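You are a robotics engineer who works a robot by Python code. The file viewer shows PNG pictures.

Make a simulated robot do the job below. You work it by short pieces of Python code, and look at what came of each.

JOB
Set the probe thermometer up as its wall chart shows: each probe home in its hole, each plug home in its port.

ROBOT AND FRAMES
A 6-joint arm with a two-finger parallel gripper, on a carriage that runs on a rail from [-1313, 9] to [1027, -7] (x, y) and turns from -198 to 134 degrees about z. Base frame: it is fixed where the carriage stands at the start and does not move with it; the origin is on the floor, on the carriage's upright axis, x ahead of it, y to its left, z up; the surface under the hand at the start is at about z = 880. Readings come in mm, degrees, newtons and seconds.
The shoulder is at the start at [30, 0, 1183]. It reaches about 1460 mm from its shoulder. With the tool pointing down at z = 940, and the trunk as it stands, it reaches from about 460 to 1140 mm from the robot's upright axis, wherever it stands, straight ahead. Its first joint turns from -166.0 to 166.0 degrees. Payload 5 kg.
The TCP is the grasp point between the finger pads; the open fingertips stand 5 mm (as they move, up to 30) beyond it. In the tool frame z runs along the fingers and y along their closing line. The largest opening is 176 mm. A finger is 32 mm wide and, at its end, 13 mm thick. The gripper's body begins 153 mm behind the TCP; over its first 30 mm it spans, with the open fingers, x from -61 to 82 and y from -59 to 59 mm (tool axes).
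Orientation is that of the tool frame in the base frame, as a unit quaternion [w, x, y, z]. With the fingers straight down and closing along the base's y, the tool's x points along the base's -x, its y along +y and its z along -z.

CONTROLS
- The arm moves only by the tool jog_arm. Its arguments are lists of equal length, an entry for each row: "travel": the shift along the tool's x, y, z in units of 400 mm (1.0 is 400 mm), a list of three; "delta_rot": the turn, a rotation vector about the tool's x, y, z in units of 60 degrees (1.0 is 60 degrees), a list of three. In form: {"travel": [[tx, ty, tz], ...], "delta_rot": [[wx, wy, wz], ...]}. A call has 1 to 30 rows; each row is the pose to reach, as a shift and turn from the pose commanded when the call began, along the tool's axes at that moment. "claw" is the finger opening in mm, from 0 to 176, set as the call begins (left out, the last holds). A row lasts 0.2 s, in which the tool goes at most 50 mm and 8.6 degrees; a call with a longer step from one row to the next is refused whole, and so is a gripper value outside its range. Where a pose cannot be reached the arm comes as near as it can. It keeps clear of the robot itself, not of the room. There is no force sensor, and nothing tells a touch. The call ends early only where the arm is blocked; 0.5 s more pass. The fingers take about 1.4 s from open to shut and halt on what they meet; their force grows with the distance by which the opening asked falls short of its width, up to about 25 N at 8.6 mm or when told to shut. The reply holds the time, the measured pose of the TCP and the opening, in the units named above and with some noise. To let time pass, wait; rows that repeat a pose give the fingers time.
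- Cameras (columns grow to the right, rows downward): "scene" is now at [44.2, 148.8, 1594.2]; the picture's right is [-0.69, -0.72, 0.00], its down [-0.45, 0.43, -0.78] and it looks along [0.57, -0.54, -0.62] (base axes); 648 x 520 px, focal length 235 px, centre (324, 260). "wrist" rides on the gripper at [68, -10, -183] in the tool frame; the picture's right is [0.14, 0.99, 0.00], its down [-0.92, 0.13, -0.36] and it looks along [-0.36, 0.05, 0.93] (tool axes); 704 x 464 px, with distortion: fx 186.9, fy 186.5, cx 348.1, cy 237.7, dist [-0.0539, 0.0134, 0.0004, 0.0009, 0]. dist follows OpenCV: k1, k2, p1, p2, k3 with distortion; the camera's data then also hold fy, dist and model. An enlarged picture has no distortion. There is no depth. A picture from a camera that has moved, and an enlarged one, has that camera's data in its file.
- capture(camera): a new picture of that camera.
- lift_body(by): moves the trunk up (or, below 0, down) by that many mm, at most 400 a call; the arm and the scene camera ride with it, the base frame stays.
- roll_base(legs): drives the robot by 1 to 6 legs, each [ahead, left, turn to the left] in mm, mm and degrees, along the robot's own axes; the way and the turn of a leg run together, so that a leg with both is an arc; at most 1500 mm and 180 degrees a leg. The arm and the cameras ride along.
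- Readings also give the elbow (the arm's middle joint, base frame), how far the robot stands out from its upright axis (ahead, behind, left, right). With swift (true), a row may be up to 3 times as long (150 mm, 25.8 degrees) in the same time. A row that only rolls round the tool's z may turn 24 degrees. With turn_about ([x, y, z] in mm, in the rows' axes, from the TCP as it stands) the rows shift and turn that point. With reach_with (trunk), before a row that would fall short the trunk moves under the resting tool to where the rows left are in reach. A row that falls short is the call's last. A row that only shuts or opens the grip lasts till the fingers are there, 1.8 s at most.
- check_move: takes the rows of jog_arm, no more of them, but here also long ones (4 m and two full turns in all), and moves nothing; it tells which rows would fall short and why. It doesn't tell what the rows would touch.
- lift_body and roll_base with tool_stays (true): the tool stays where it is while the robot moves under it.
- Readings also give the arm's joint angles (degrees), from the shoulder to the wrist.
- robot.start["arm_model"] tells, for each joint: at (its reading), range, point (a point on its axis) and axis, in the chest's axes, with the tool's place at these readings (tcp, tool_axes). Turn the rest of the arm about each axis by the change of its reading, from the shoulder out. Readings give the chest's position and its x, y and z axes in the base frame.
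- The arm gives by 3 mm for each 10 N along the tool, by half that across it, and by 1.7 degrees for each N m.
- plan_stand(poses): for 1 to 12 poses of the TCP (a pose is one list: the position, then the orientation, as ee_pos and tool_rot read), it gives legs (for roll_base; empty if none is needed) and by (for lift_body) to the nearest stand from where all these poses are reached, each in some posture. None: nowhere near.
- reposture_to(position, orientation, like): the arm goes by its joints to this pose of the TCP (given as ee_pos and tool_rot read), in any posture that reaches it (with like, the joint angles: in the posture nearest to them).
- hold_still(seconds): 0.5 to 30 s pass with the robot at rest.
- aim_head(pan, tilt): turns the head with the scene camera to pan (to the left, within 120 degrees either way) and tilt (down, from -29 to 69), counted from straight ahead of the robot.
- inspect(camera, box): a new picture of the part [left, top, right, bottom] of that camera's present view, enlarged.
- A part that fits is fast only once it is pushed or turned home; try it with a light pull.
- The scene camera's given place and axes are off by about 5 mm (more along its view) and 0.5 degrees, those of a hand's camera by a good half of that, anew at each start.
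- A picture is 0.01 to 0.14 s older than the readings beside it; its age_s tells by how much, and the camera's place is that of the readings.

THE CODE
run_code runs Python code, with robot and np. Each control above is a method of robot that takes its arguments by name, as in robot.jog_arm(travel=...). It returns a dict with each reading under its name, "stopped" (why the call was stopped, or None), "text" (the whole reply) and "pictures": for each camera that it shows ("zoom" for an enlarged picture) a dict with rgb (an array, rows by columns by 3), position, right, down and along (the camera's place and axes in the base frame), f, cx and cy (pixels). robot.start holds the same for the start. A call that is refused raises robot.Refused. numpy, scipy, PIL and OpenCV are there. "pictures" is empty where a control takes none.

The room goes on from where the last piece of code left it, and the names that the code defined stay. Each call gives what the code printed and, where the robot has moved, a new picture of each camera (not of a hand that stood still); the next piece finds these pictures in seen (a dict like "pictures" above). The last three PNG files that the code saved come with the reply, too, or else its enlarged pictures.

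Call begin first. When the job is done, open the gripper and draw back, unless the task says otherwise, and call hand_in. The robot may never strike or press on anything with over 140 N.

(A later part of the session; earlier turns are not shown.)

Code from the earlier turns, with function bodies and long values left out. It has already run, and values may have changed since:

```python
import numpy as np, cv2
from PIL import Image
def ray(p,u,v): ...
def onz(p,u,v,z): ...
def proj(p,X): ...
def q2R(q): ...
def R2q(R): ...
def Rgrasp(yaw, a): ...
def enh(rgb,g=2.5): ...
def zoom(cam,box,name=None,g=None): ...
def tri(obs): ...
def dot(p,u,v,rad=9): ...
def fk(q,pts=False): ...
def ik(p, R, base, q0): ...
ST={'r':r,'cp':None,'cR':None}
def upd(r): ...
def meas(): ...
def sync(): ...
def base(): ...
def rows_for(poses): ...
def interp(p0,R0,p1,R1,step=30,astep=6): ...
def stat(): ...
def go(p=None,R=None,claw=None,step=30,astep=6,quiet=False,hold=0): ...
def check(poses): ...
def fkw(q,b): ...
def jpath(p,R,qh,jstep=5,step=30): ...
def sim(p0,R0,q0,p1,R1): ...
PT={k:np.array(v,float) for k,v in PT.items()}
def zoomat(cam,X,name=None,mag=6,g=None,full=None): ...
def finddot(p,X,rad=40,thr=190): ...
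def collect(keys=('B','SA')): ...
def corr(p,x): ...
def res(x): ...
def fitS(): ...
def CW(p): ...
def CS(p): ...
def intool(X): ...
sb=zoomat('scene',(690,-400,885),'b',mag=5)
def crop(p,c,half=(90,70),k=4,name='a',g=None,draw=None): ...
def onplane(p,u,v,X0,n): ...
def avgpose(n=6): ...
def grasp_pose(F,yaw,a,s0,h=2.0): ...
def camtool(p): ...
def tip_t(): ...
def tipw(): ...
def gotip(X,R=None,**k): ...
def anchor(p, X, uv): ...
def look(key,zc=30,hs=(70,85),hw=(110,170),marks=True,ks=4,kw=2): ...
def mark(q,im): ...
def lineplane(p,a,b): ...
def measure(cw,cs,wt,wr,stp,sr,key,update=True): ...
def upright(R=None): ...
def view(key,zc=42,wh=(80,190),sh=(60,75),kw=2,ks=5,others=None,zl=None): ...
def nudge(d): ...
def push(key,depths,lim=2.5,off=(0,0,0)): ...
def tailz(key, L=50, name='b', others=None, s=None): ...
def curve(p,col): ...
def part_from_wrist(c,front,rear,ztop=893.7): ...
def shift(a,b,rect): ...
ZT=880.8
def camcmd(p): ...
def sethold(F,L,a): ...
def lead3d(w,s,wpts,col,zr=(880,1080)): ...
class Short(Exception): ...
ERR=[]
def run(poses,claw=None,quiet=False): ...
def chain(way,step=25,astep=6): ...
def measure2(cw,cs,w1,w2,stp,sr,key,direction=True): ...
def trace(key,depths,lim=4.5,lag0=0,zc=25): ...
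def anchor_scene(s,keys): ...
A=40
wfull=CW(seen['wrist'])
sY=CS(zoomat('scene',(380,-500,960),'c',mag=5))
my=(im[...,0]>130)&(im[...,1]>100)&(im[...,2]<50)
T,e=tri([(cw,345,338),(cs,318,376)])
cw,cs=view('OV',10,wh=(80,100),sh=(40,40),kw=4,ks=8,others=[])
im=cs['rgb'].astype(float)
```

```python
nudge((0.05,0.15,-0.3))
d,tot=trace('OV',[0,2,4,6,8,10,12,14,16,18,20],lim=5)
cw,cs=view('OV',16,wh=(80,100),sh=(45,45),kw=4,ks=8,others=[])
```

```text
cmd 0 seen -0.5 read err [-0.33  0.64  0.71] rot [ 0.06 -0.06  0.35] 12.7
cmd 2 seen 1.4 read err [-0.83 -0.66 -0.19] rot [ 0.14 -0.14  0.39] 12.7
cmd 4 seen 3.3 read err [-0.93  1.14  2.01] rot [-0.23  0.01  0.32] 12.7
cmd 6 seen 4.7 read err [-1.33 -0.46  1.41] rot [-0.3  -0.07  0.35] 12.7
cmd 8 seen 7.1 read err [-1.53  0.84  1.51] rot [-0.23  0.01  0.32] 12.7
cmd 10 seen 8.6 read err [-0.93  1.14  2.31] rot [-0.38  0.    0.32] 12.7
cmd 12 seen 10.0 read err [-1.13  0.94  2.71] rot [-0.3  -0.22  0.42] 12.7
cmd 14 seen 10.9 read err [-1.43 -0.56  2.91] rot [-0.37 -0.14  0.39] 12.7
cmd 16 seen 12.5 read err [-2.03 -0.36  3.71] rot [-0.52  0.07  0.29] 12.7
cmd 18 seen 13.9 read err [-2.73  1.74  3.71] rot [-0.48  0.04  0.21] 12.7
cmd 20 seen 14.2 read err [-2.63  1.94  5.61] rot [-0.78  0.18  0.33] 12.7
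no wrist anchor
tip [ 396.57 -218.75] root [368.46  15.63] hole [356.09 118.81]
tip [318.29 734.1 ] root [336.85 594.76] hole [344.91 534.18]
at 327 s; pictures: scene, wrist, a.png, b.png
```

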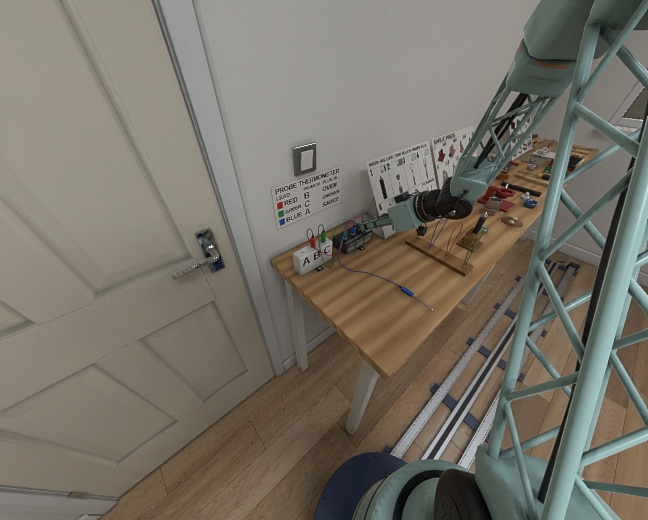

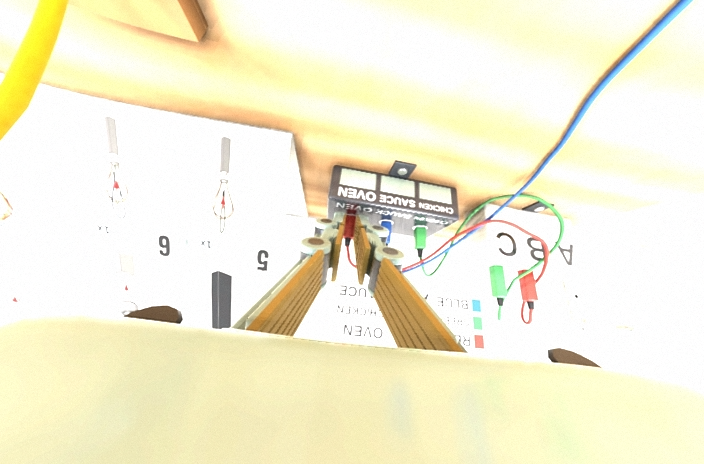

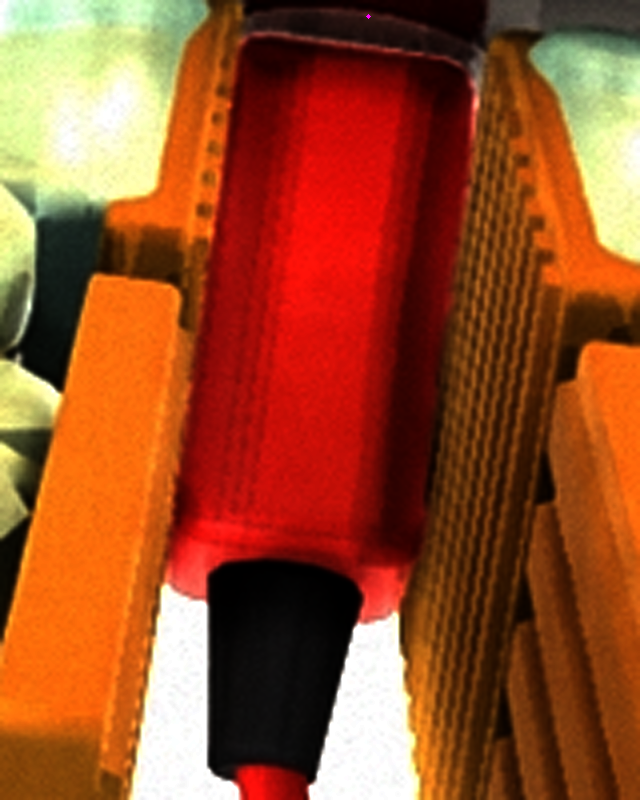

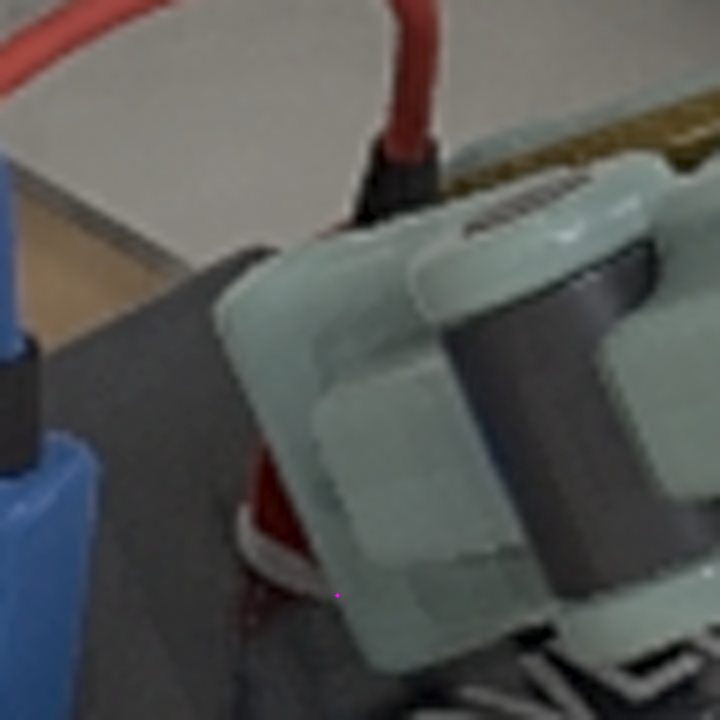

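```python
trace('OV',[15,13,15],lag0=d-tot)
go(claw=24,hold=3)
go(ST['cp']-ST['cR'][:,2]*50+[0,0,5],step=6,quiet=True)
go(ST['cp']+[50,30,70],step=15,hold=1)
tailz('OV',L=38,name='a',others=[])
zoomat('scene',(650,-540,930),'b',mag=3)
sg=CS(zoomat('scene',(620,-380,887),None,mag=6)); crop(sg,proj(sg,(604,-360,887)),half=(160,120),k=2,name='c');
```

```text
cmd 15 seen 13.6 read err [-2.63  1.64  0.81] rot [-0.16  0.23  0.22] 12.7
cmd 13 seen 13.7 read err [-2.73  1.44 -0.99] rot [-0.01  0.01  0.32] 12.7
cmd 15 seen 13.7 read err [-2.73  1.24  1.11] rot [0.24 0.05 0.21] 12.7
t 330.1 pos [ 505.2 -645.7  958.5] err [-2.33  1.54  0.91] rot err [ 0.13  0.02 -0.04] grip 24.0 q [12.6, 31.0, 0.0, 124.5, 101.6, 39.9, -147.9]
t 334.2 pos [ 554.6 -579.9 1064.9] err [-1.59 -0.94  0.17] rot err [0.2  0.23 0.22] grip 24.0 q [15.3, 17.8, 0.0, 129.9, 89.8, 40.5, -136.0]
at 334 s; pictures: scene, wrist, a.png, b.png, c.png
```

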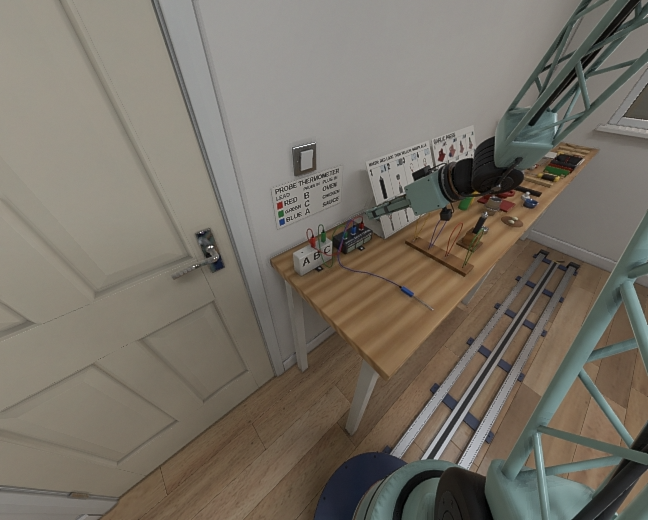

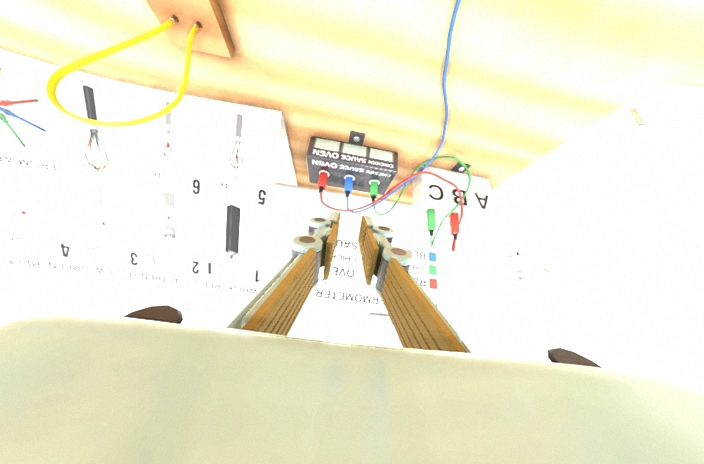

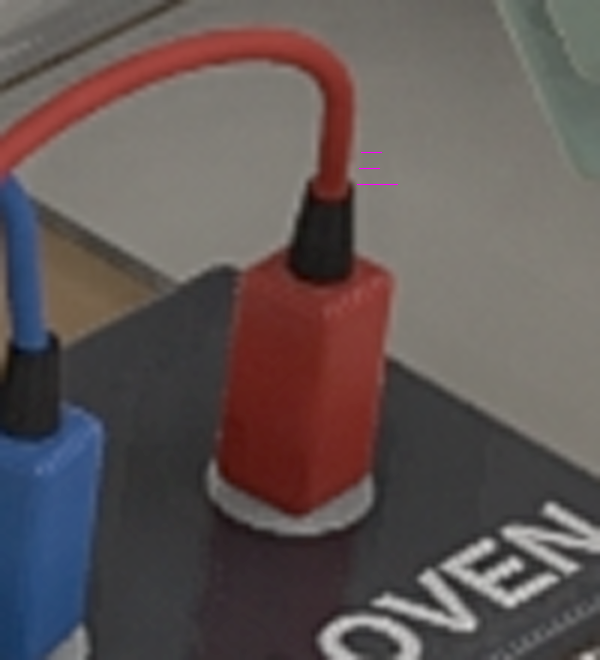

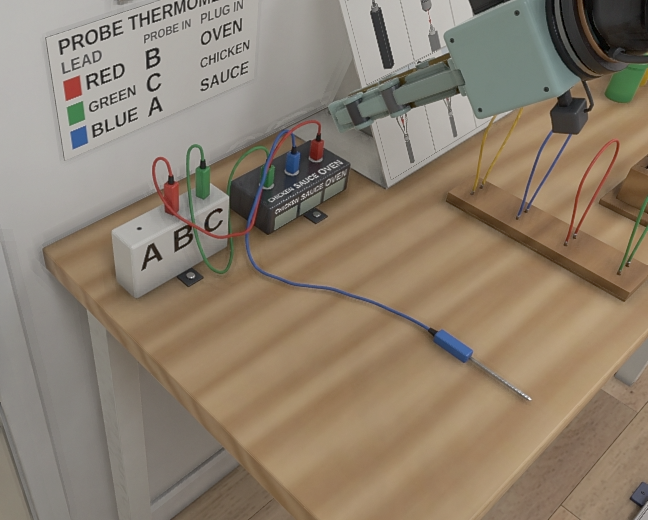

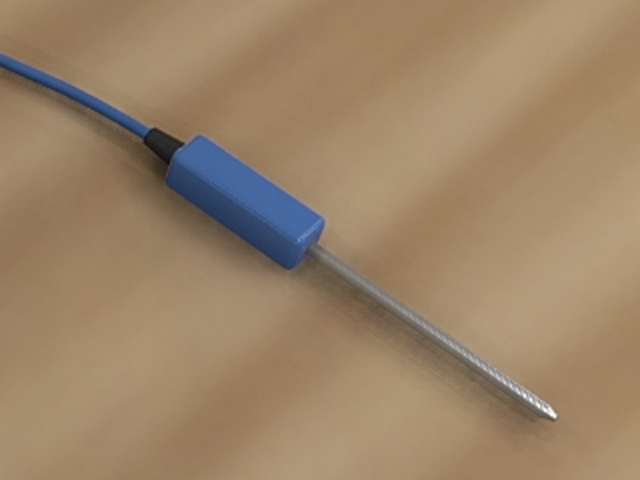

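```python
pl=[(381,178),(350,158),(315,138),(280,117),(245,95),(212,73),(192,54),(183,32),(186,17),(198,10),(220,9),(245,16),(275,31),(310,54),(345,79),(380,106),(410,125),(432,138)]
P3=np.array([onz(CS(sb),u,v,883) for u,v in pl]); print('blue length',np.linalg.norm(np.diff(P3,axis=0),axis=1).sum())
cq=crop(sg,proj(sg,(604,-360,887)),half=(160,120),k=2,name=None)
t_=onz(cq,557,418,887.6); F=onz(cq,312,248,887.6); dv=t_-F; yaw=np.degrees(np.arctan2(dv[1],dv[0])); print(F,yaw,np.linalg.norm(dv))
print(np.mean(ERR[-25:],0))
A=42; s0=31
gp,gR=grasp_pose(F,yaw,A,s0,h=0.4)
way=[((600,-470,1090),Rgrasp(100,0)),(gp+[0,0,80],gR),(gp+[0,0,20],gR)]
check(chain(way,40,8))
go(*way[0],claw=34,step=25,astep=4,quiet=True)
go(*way[1],step=20,astep=4,quiet=True)
go(*way[2],step=10,hold=2)
wa=CW(zoomat('wrist',F-[0,20,0],None,mag=6));
c1=crop(wa,proj(wa,F-[0,20,-3]),half=(130,135),k=3,name='a',g=2)
zoomat('scene',(630,-520,950),'b',mag=2.5);
```

```text
blue length 415.34598490645413
[ 608.42 -360.22  887.6 ] 89.52013563763259 69.24370252684177
[-1.65  0.6   0.9  -0.07  0.02  0.22]
every row is in reach
t 341.6 pos [ 605.8 -399.5  933.3] err [-2.3  -0.77 -0.16] rot err [0.17 0.04 0.15] grip 34.1 q [-8.0, 35.5, 0.0, 111.6, -22.2, 71.8, -17.9]
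at 342 s; pictures: scene, wrist, a.png, b.png
```

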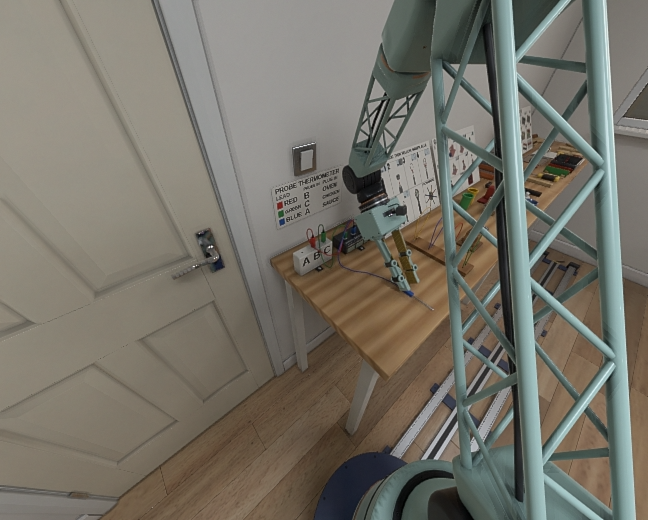

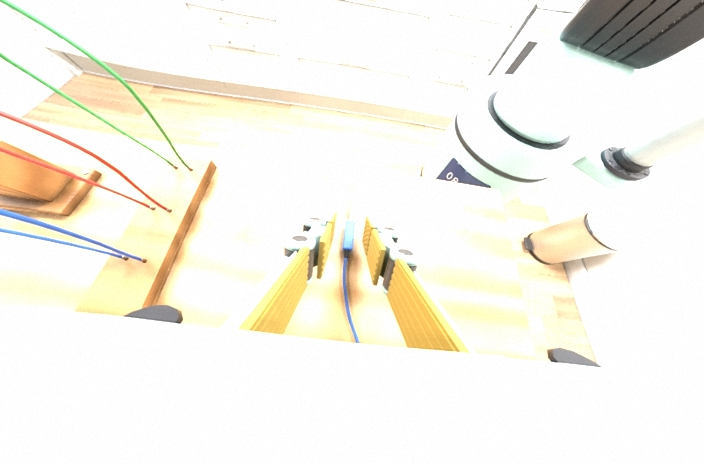

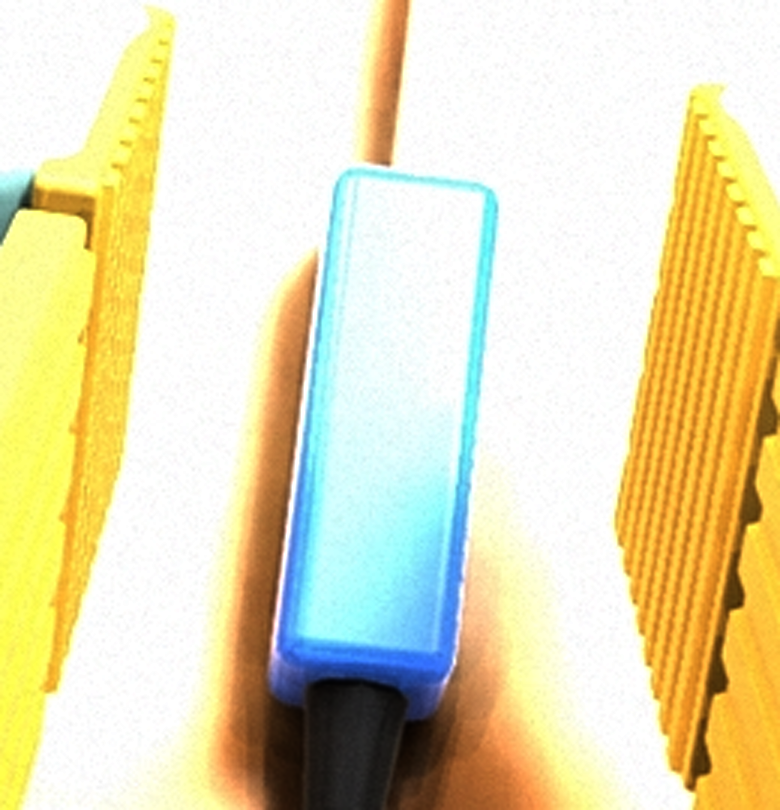

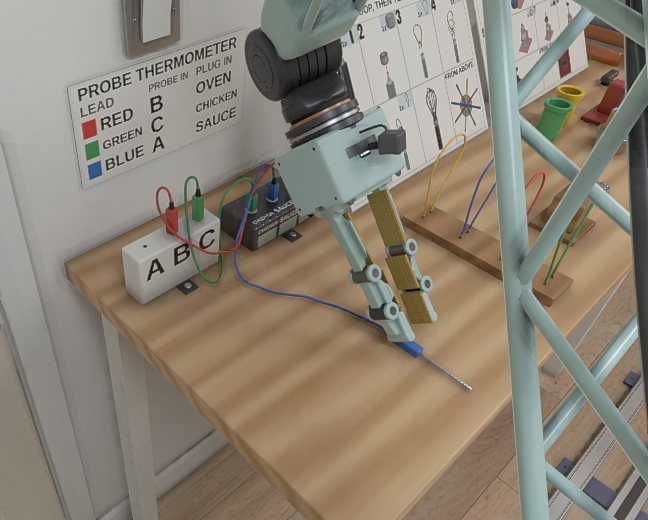

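```python
F1,yaw1,L=part_from_wrist(c1,(418,175),(365,662),ztop=893.4)
F,yaw,L=part_from_wrist(camcmd(c1),(418,175),(365,662),ztop=ZT+12.3)
gp,gR=grasp_pose(F,yaw,A,s0,h=0.2); print(gp-ST['cp'])
go(gp+[0,0,8],gR,step=5,quiet=True)
go(gp,step=3,hold=1)
go(claw=0,hold=4)
sethold(F,70.0,A)
go(ST['cp']+[0,-4,15],step=4,hold=4)
zoomat('wrist',F-[0,24,-15],'b',mag=6,g=2)
zoomat('scene',F,'c',mag=6);
RI=Rgrasp(106,A-90)
way=[((640,-470,1010),Rgrasp(100,8)),((700,-560,1085),RI),(PT['A']+[0,60,14]-RI@tip_t(),RI),(PT['A']+[0,0,12]-RI@tip_t(),RI),(PT['A']+[0,0,-78]-RI@tip_t(),RI)]
check(chain(way,40,8))
q=ST['r']['joint angles'];p0,R0=ST['cp'],ST['cR']
for p,R in way:
    q,mn,mx=sim(p0,R0,q,p,R);p0,R0=p,R;print(np.array(p),q,mn,mx)
```

```text
F [ 608.29 -362.36  893.4 ] B [ 608.19 -400.88  893.4 ] len 38.5 yaw 89.8
F [ 610.01 -362.47  893.1 ] B [ 609.86 -400.94  893.1 ] len 38.5 yaw 89.8
[  1.77  -2.25 -20.2 ]
t 343.3 pos [ 607.1 -401.3  913.4] err [-2.76 -0.32  0.14] rot err [ 0.17 -0.13  0.35] grip 34.1 q [-8.3, 36.9, 0.0, 112.2, -22.6, 69.8, -17.2]
t 344.9 pos [ 607.2 -401.2  913.5] err [-2.66 -0.22  0.24] rot err [ 0.17 -0.13  0.35] grip 13.2 q [-8.3, 36.9, 0.0, 112.2, -22.6, 69.8, -17.2]
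{'F': array([11.12,  0.2 , 45.21]), 's': array([0.74, 0.  , 0.67]), 'L': 70.0}
t 346.6 pos [ 608.6 -404.5  928.1] err [-1.26  0.48 -0.16] rot err [ 0.13 -0.03  0.3 ] grip 13.2 q [-8.5, 36.0, 0.0, 111.6, -22.3, 71.3, -17.7]
every row is in reach
[ 640 -470 1010] [ -6.16  17.6    0.   119.57  -7.5   48.75 -39.61] 49 3
[ 700 -560 1085] [   9.48   10.81    0.    136.26   80.44   43.7  -133.85] 34 6
[ 784.71 -588.64 1084.04] [  -0.96    8.12    0.    140.55   90.64   38.05 -135.62] 38 2
[ 784.71 -648.64 1082.04] [  -5.71   11.56    0.    135.65   92.8    35.49 -133.32] 35 1
[ 784.71 -648.64  992.04] [  -5.71   20.18    0.    140.17  110.15   38.15 -154.88] 36 4
at 347 s; pictures: scene, wrist, b.png, c.png
```

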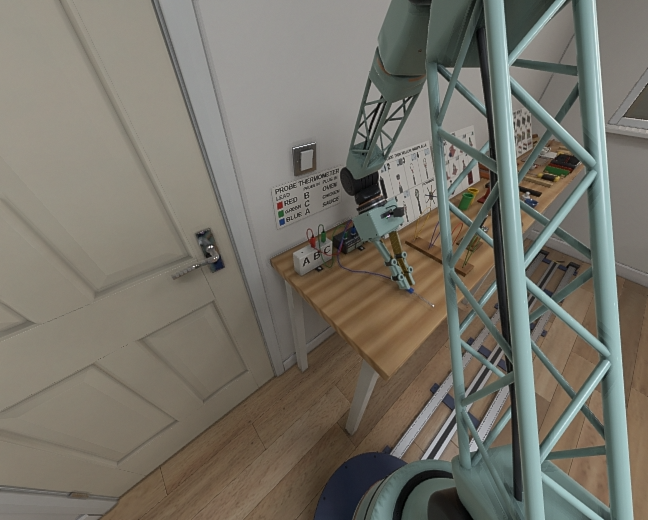

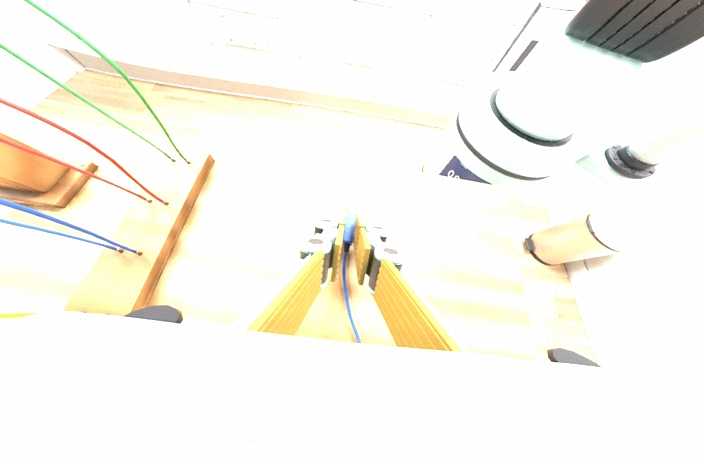

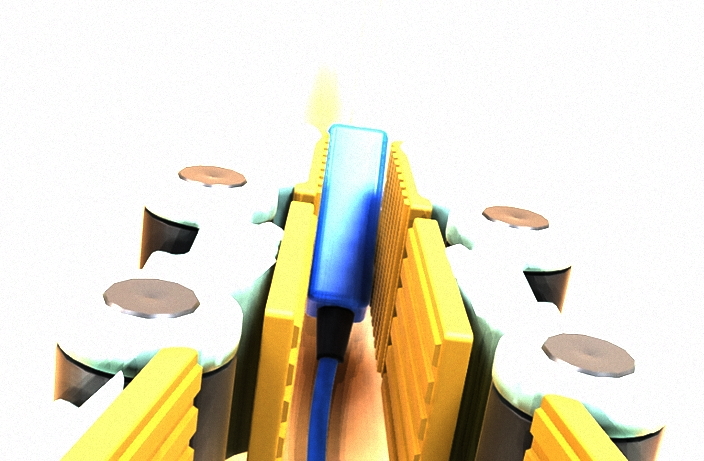

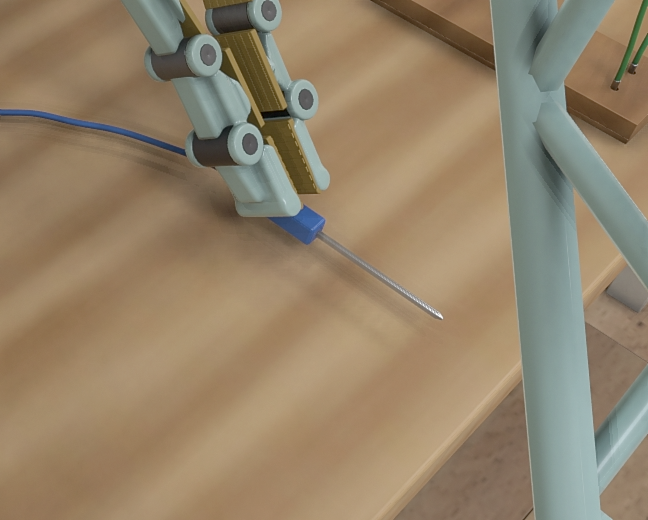

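```python
go(*way[0],step=12,astep=4,quiet=True)
go(*way[1],step=12,astep=3,hold=1)
zoomat('scene',(680,-610,990),'a',mag=3.3)
go(*way[2],step=8,hold=2)
zoomat('scene',(700,-630,990),'b',mag=3.5)
zoomat('wrist',(730,-660,990),'c',mag=2.5,g=2);
```

```text
t 353.5 pos [ 699.3 -560.2 1084.4] err [-0.7 -0.2 -0.6] rot err [0.08 0.19 0.39] grip 13.2 q [9.7, 10.9, 0.0, 136.1, 80.2, 43.6, -133.9]
t 356.4 pos [ 783.4 -587.8 1084.1] err [-1.31  0.84  0.06] rot err [-0.05  0.04  0.09] grip 13.2 q [-0.5, 8.1, 0.0, 140.3, 90.2, 38.2, -135.4]
at 356 s; pictures: scene, wrist, a.png, b.png, c.png
```

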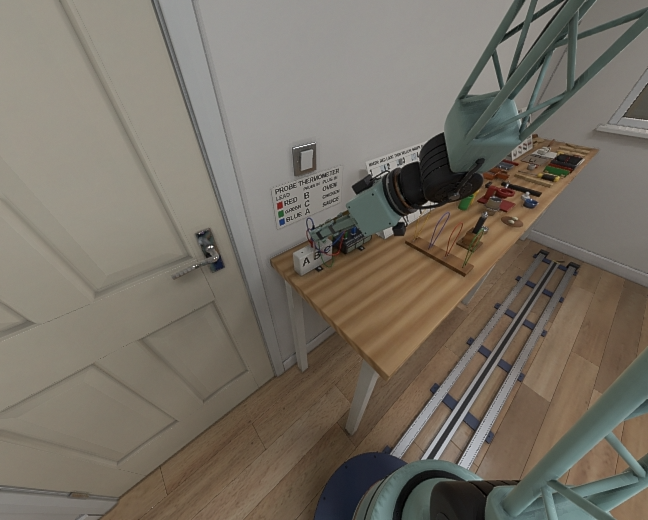

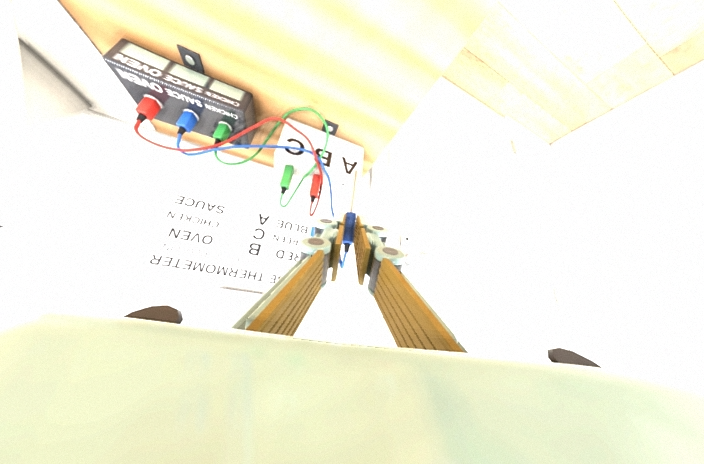

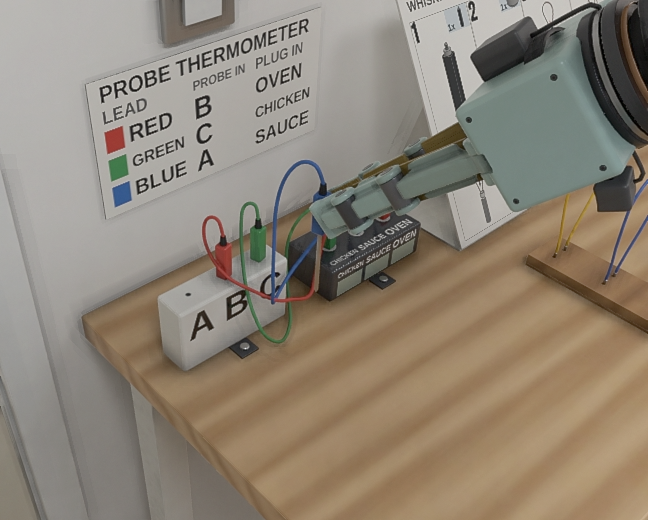

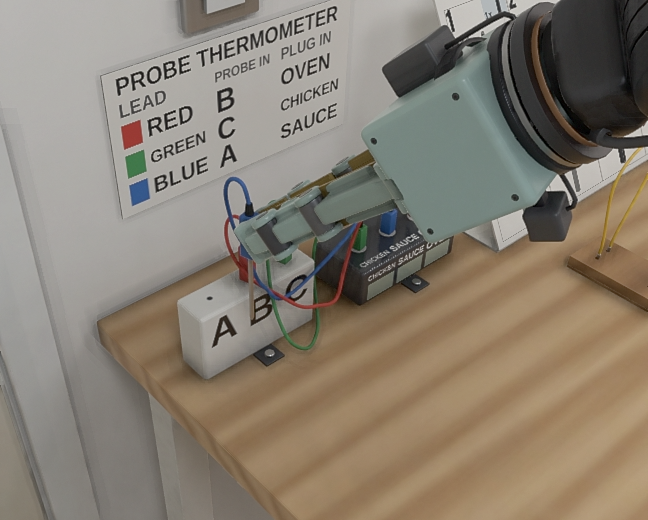

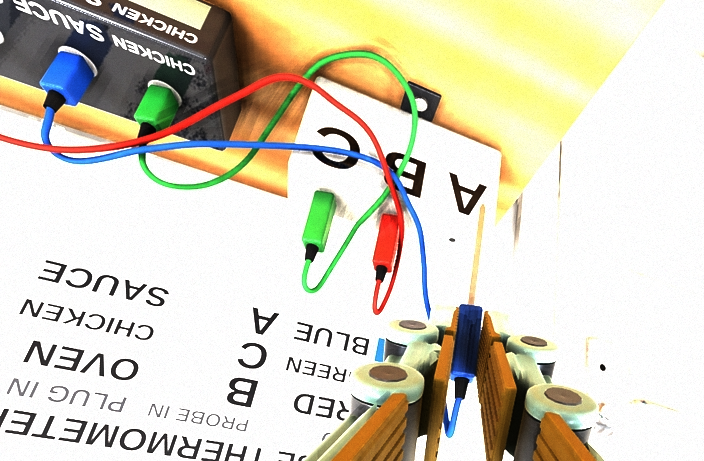

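```python
nudge((-1.0,1.0,0))
gotip(PT['A']+[0,0,12],step=6,hold=2)
zoomat('scene',(730,-650,1010),'c',mag=4)
cw,cs=view('A',42,others=['A'])
```

```text
t 359.1 pos [ 783.8 -647.9 1082.1] err [-1.91  1.74  0.06] rot err [-0.05  0.04  0.09] grip 12.5 q [-5.4, 11.7, 0.0, 135.6, 92.8, 35.6, -133.5]
wrist shift [2.75 0.13]
scene shift [[-0.09, 0.16]]
tip [186.72 173.77] root [126.26 689.69] hole [195.94  95.09]
tip [319.66 603.58] root [278.99  64.5 ] hole [326.13 689.29]
at 359 s; pictures: scene, wrist, c.png, a.png, b.png
```

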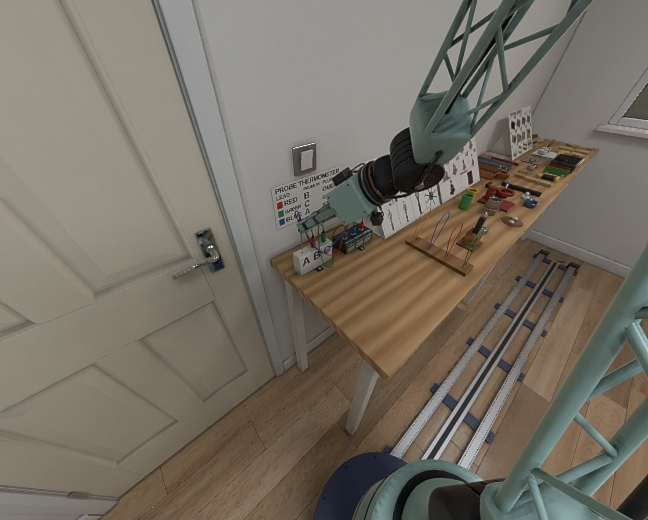

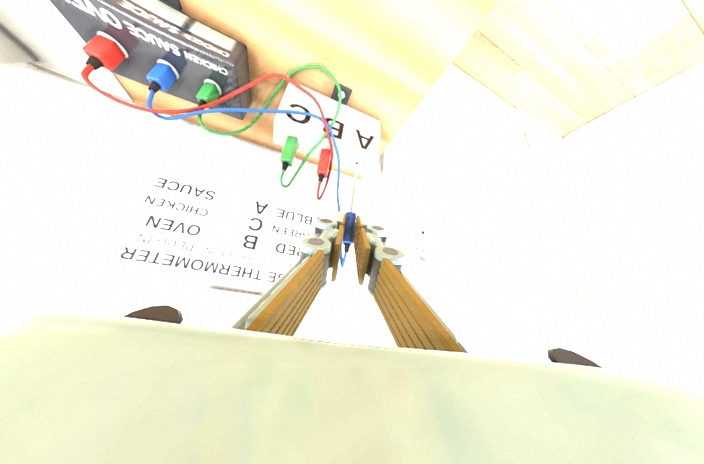

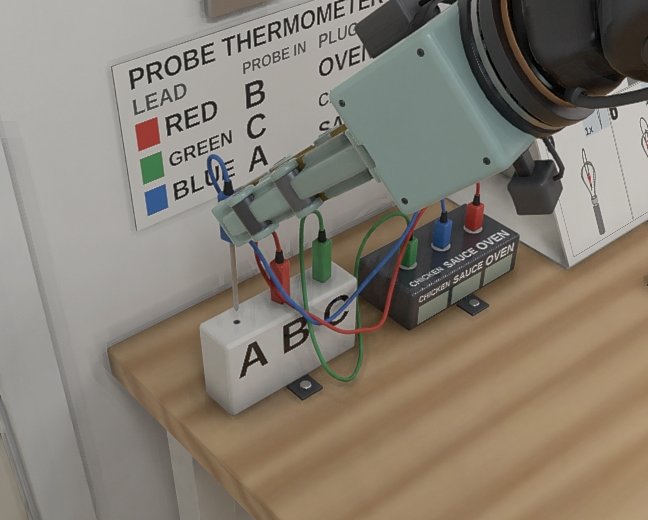

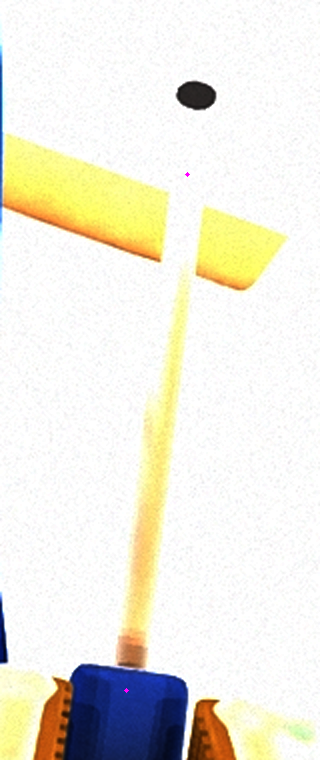

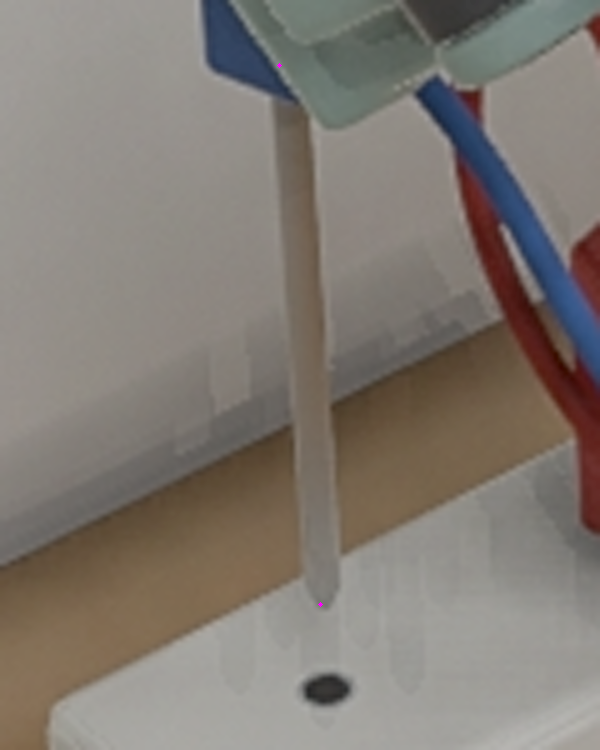

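```python
measure2(cw,cs,(182.5,232),(132,650),(323.5,611),(291.5,110),'A')
gotip(PT['A']+[0,0,2],upright(),step=4,hold=2)
cw,cs=view('A',14,wh=(70,100),sh=(40,40),kw=4,ks=8,others=['OV'])
```

```text
tip-hole [ 0.1   0.76 11.5 ] vs model [ 0.1   0.76 -0.5 ] lean [ 0.33 -0.38]
t 360.3 pos [ 785.5 -650.2 1070.8] err [-0.75  0.94 -1.93] rot err [-0.03 -0.01 -0.01] grip 12.5 q [-5.8, 12.4, 0.0, 135.9, 94.3, 35.1, -135.2]
wrist shift [ 1.68 -1.13]
scene shift []
Traceback (most recent call last):
  File "code97", line 4, in <module>
    cw,cs=view('A',14,wh=(70,100),sh=(40,40),kw=4,ks=8,others=['OV'])
          ~~~~^^^^^^^^^^^^^^^^^^^^^^^^^^^^^^^^^^^^^^^^^^^^^^^^^^^^^^^
  File "code29", line 9, in view
    s=anchor_scene(s,others)
  File "code78", line 4, in anchor_scene
    return _as(s,keys) if keys else s
           ~~~^^^^^^^^
  File "code28", line 8, in anchor_scene
    q=dict(s); q['cx']+=d[0]; q['cy']+=d[1]; return q
                        ~^^^
IndexError: invalid index to scalar variable.
at 360 s; pictures: scene, wrist, 786_zoom.png, 788_zoom.png
```

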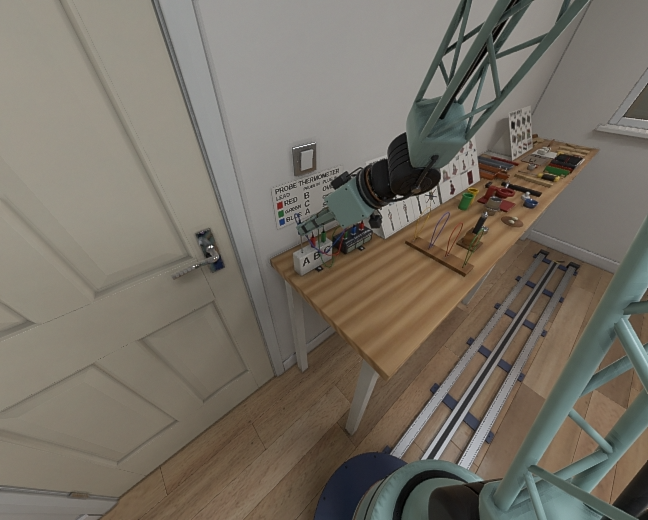

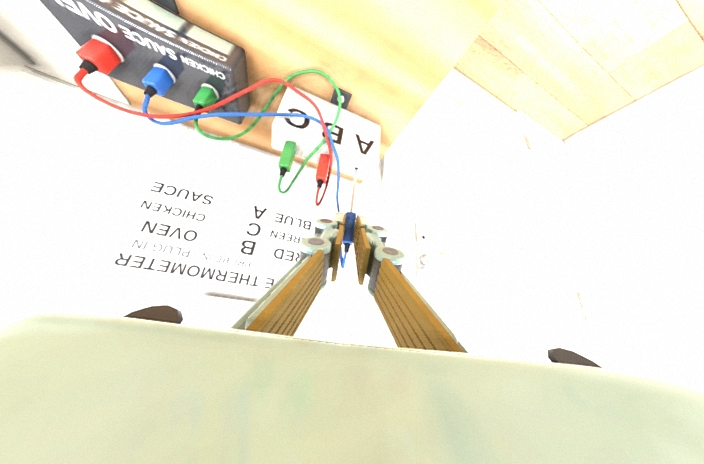

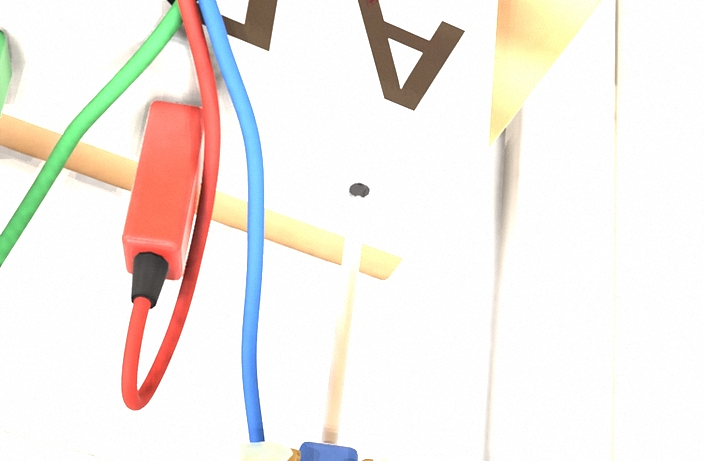

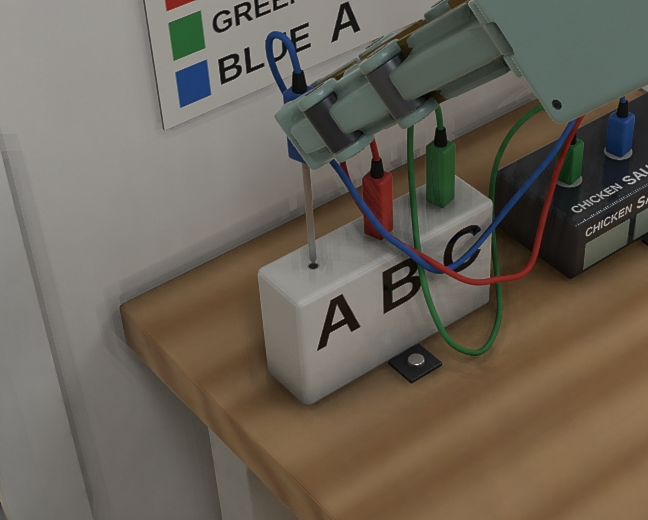

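```python
cw,cs=view('A',14,wh=(70,100),sh=(40,40),kw=4,ks=8,others=[])
```

```text
wrist shift [ 1.73 -1.13]
tip [302.   245.78] root [ 178.95 1261.47] hole [305.16 219.69]
tip [338.11 463.9 ] root [ 274.29 -382.93] hole [339.82 486.56]
at 360 s; pictures: a.png, b.png
```

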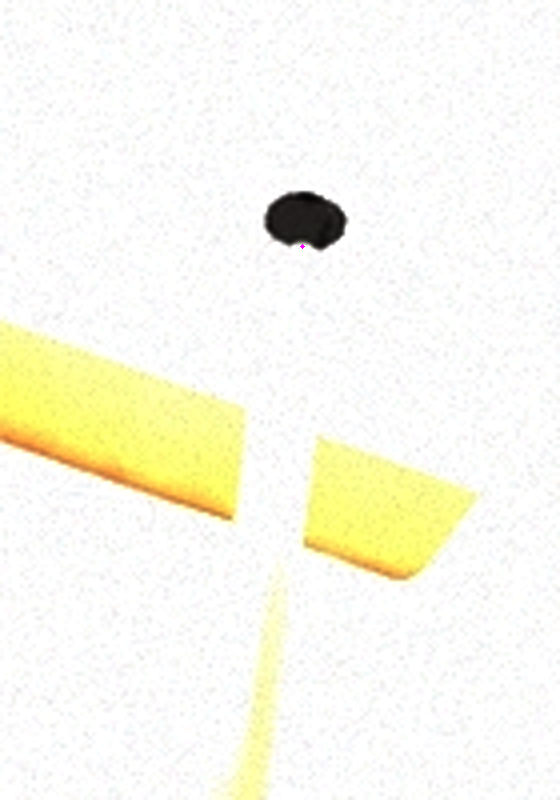

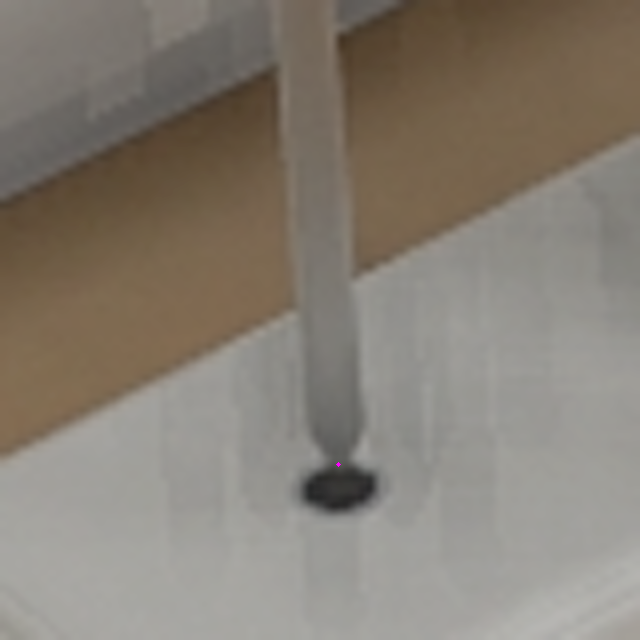

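```python
push('A',[3,8,15,22,29,35,41,47,53,58],lim=4.5)
w,s=look('A',20)
crop(w,proj(w,PT['A']+[-10,0,15]),half=(200,150),k=2,name='a',g=2);crop(s,proj(s,PT['A']+[-10,0,25]),half=(100,85),k=4,name='b');
```

```text
depth 3 tcp err [-0.15  0.24  0.27] tip err [-0.15 -0.1   0.35] rot [-0.18  0.03  0.13] 12.5
depth 8 tcp err [-1.55  0.74 -0.63] tip err [-1.55  0.4  -0.55] rot [-0.18  0.03  0.13] 12.5
depth 15 tcp err [-1.45  0.34 -0.53] tip err [-1.35  0.44 -0.54] rot [ 0.05 -0.01  0.18] 12.5
depth 22 tcp err [-1.45  0.14 -1.43] tip err [-1.35  0.24 -1.44] rot [ 0.05 -0.01  0.18] 12.5
depth 29 tcp err [-0.45  0.24  0.17] tip err [-0.18  0.23  0.19] rot [-0.02 -0.1   0.2 ] 12.5
depth 35 tcp err [-1.55  1.04  0.97] tip err [-1.51  0.64  1.06] rot [-0.21 -0.01  0.07] 12.5
depth 41 tcp err [-1.35  1.04  1.97] tip err [-1.31  0.64  2.06] rot [-0.21 -0.01  0.07] 12.5
depth 47 tcp err [-0.45  0.14  1.67] tip err [-0.1  -0.22  1.77] rot [-0.19 -0.15  0.13] 12.5
depth 53 tcp err [-1.95  1.64  2.97] tip err [-1.43  1.17  3.1 ] rot [-0.25 -0.24  0.16] 12.5
depth 58 tcp err [-1.05  0.64  1.97] tip err [-0.77  0.12  2.1 ] rot [-0.27 -0.15 -0.05] 13.0
at 368 s; pictures: scene, wrist, a.png, b.png
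```

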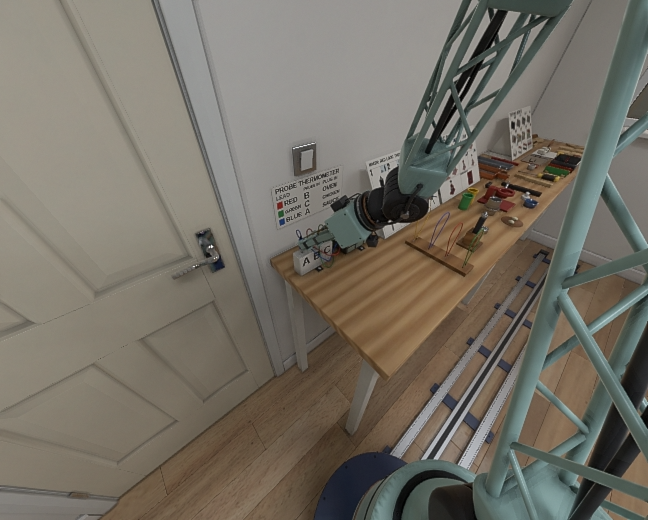

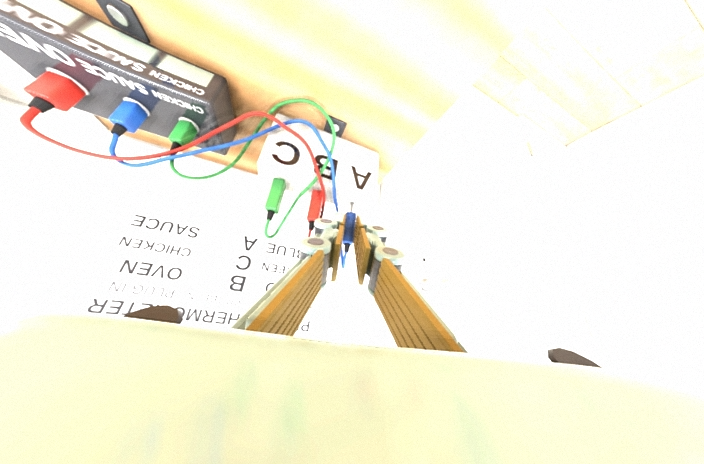

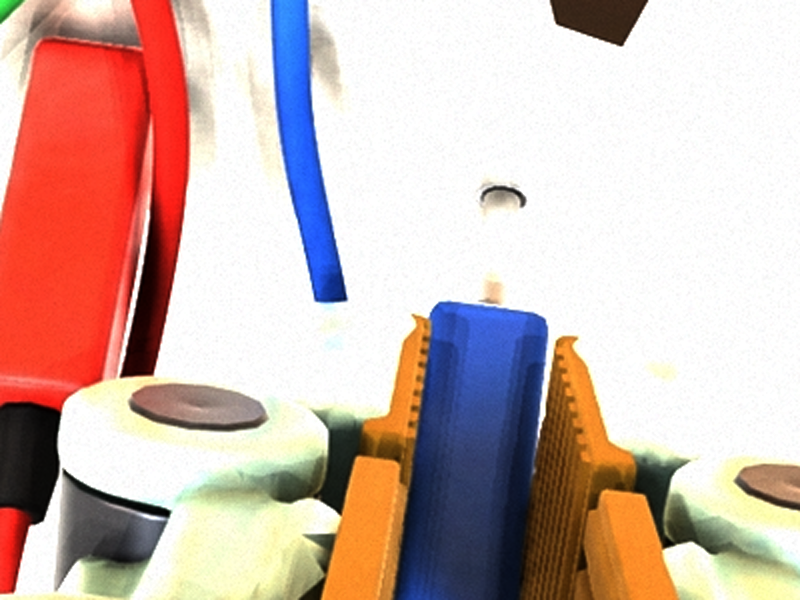

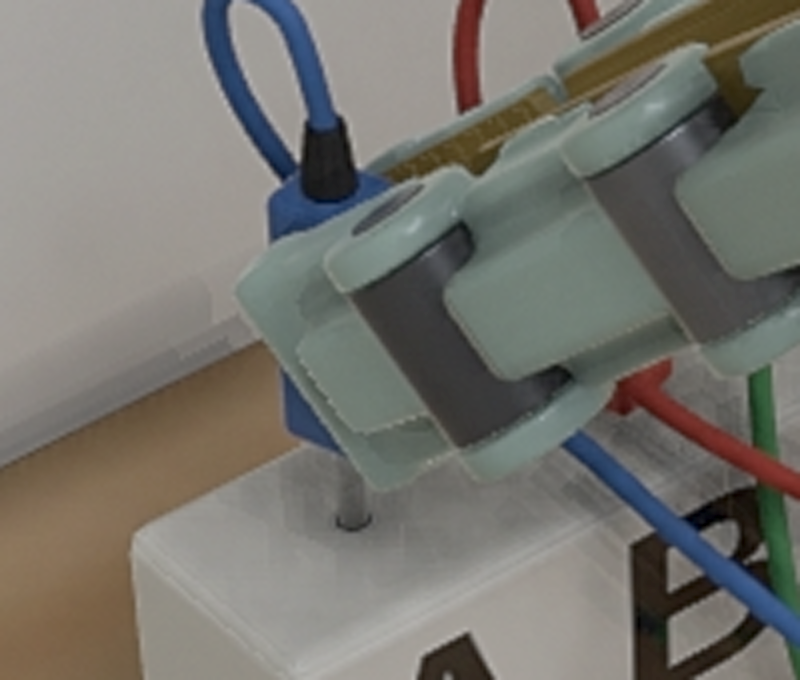

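```python
d,tot=trace('A',[62,66,69,71,73,75,77,79],lim=5,lag0=2.0)
tailz('A',name='a',others=[])
w,s=look('A',20)
crop(w,proj(w,PT['A']+[-10,0,10]),half=(200,150),k=2,name='b',g=2);
```

```text
cmd 62 seen 59.3 read err [-1.25  0.34  1.97] rot [-0.2  -0.09  0.28] 13.0
cmd 66 seen 63.9 read err [-2.05  1.14  1.67] rot [-0.18 -0.24  0.34] 13.0
cmd 69 seen 66.8 read err [-2.15  0.94  1.17] rot [-0.13 -0.27  0.46] 13.0
cmd 71 seen 69.2 read err [-1.35  0.04  2.17] rot [-0.13 -0.27  0.46] 13.0
cmd 73 seen 70.6 read err [-1.95  0.64  1.57] rot [-0.08 -0.18  0.23] 13.0
cmd 75 seen 70.0 read err [-2.15  0.94  3.17] rot [-0.38 -0.15  0.21] 13.0
cmd 77 seen 69.9 read err [-2.25  1.14  5.07] rot [-0.54 -0.29  0.35] 13.0
at 372 s; pictures: scene, wrist, a.png, b.png
```

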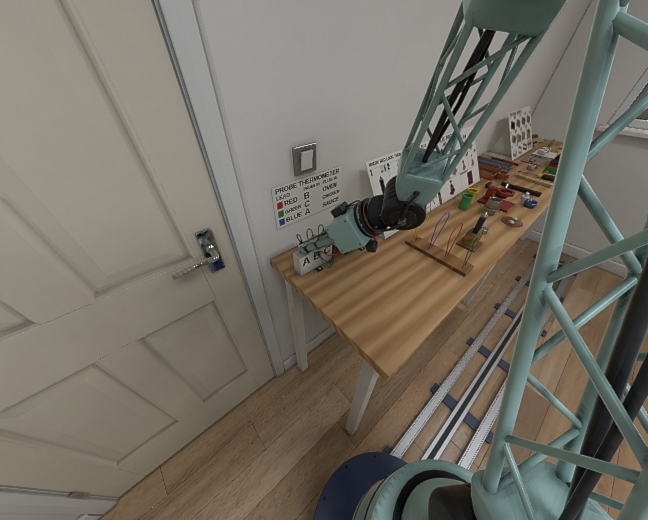

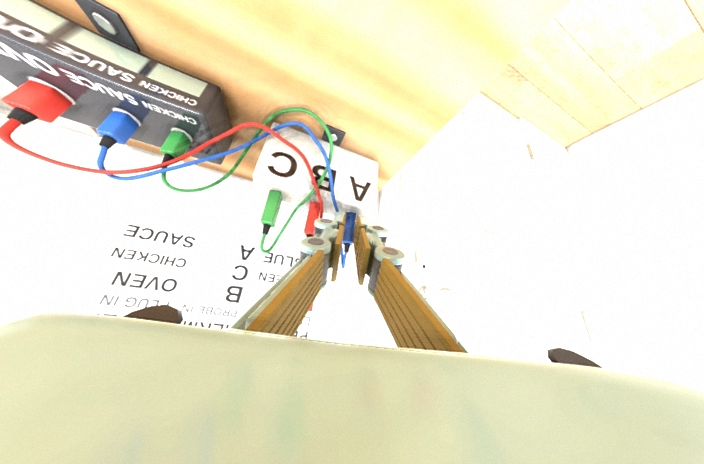

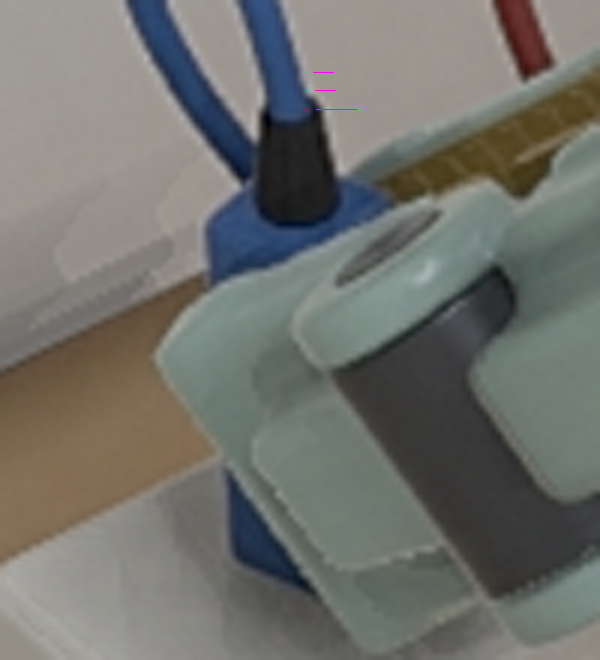

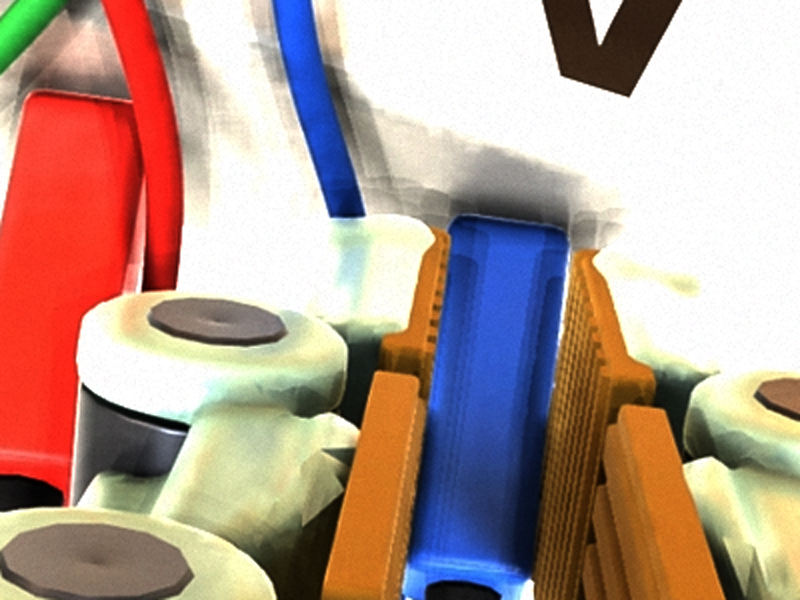

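```python
trace('A',[72,70.3,72.5],lag0=d-tot)
go(claw=24,hold=3)
go(ST['cp']-ST['cR'][:,2]*55,step=6,quiet=True)
go(ST['cp']+[-70,50,90],step=15,hold=1)
tailz('A',name='a',others=[])
zoomat('scene',(660,-660,950),'b',mag=5)
zoomat('wrist',(745,-672,975),'c',mag=5,g=2);
```

```text
cmd 72 seen 69.9 read err [-2.05  0.84  0.27] rot [-0.35 -0.29  0.27] 13.0
cmd 70.3 seen 69.3 read err [-1.85  0.74 -1.33] rot [-0.1  -0.03  0.17] 13.0
cmd 72.5 seen 70.6 read err [-1.85  0.64  0.97] rot [ 0.06 -0.09  0.39] 12.7
t 375.1 pos [ 784.1 -650.6  996.8] err [-2.15  0.54 -1.43] rot err [0.19 0.26 0.33] grip 24.1 q [-5.8, 19.5, 0.0, 139.3, 108.3, 36.9, -152.8]
t 379.8 pos [ 703.4 -561.5 1125.3] err [-1.79  0.59 -0.05] rot err [0.19 0.26 0.33] grip 24.1 q [8.9, 7.4, 0.0, 133.4, 73.8, 44.2, -124.8]
at 380 s; pictures: scene, wrist, a.png, b.png, c.png
```

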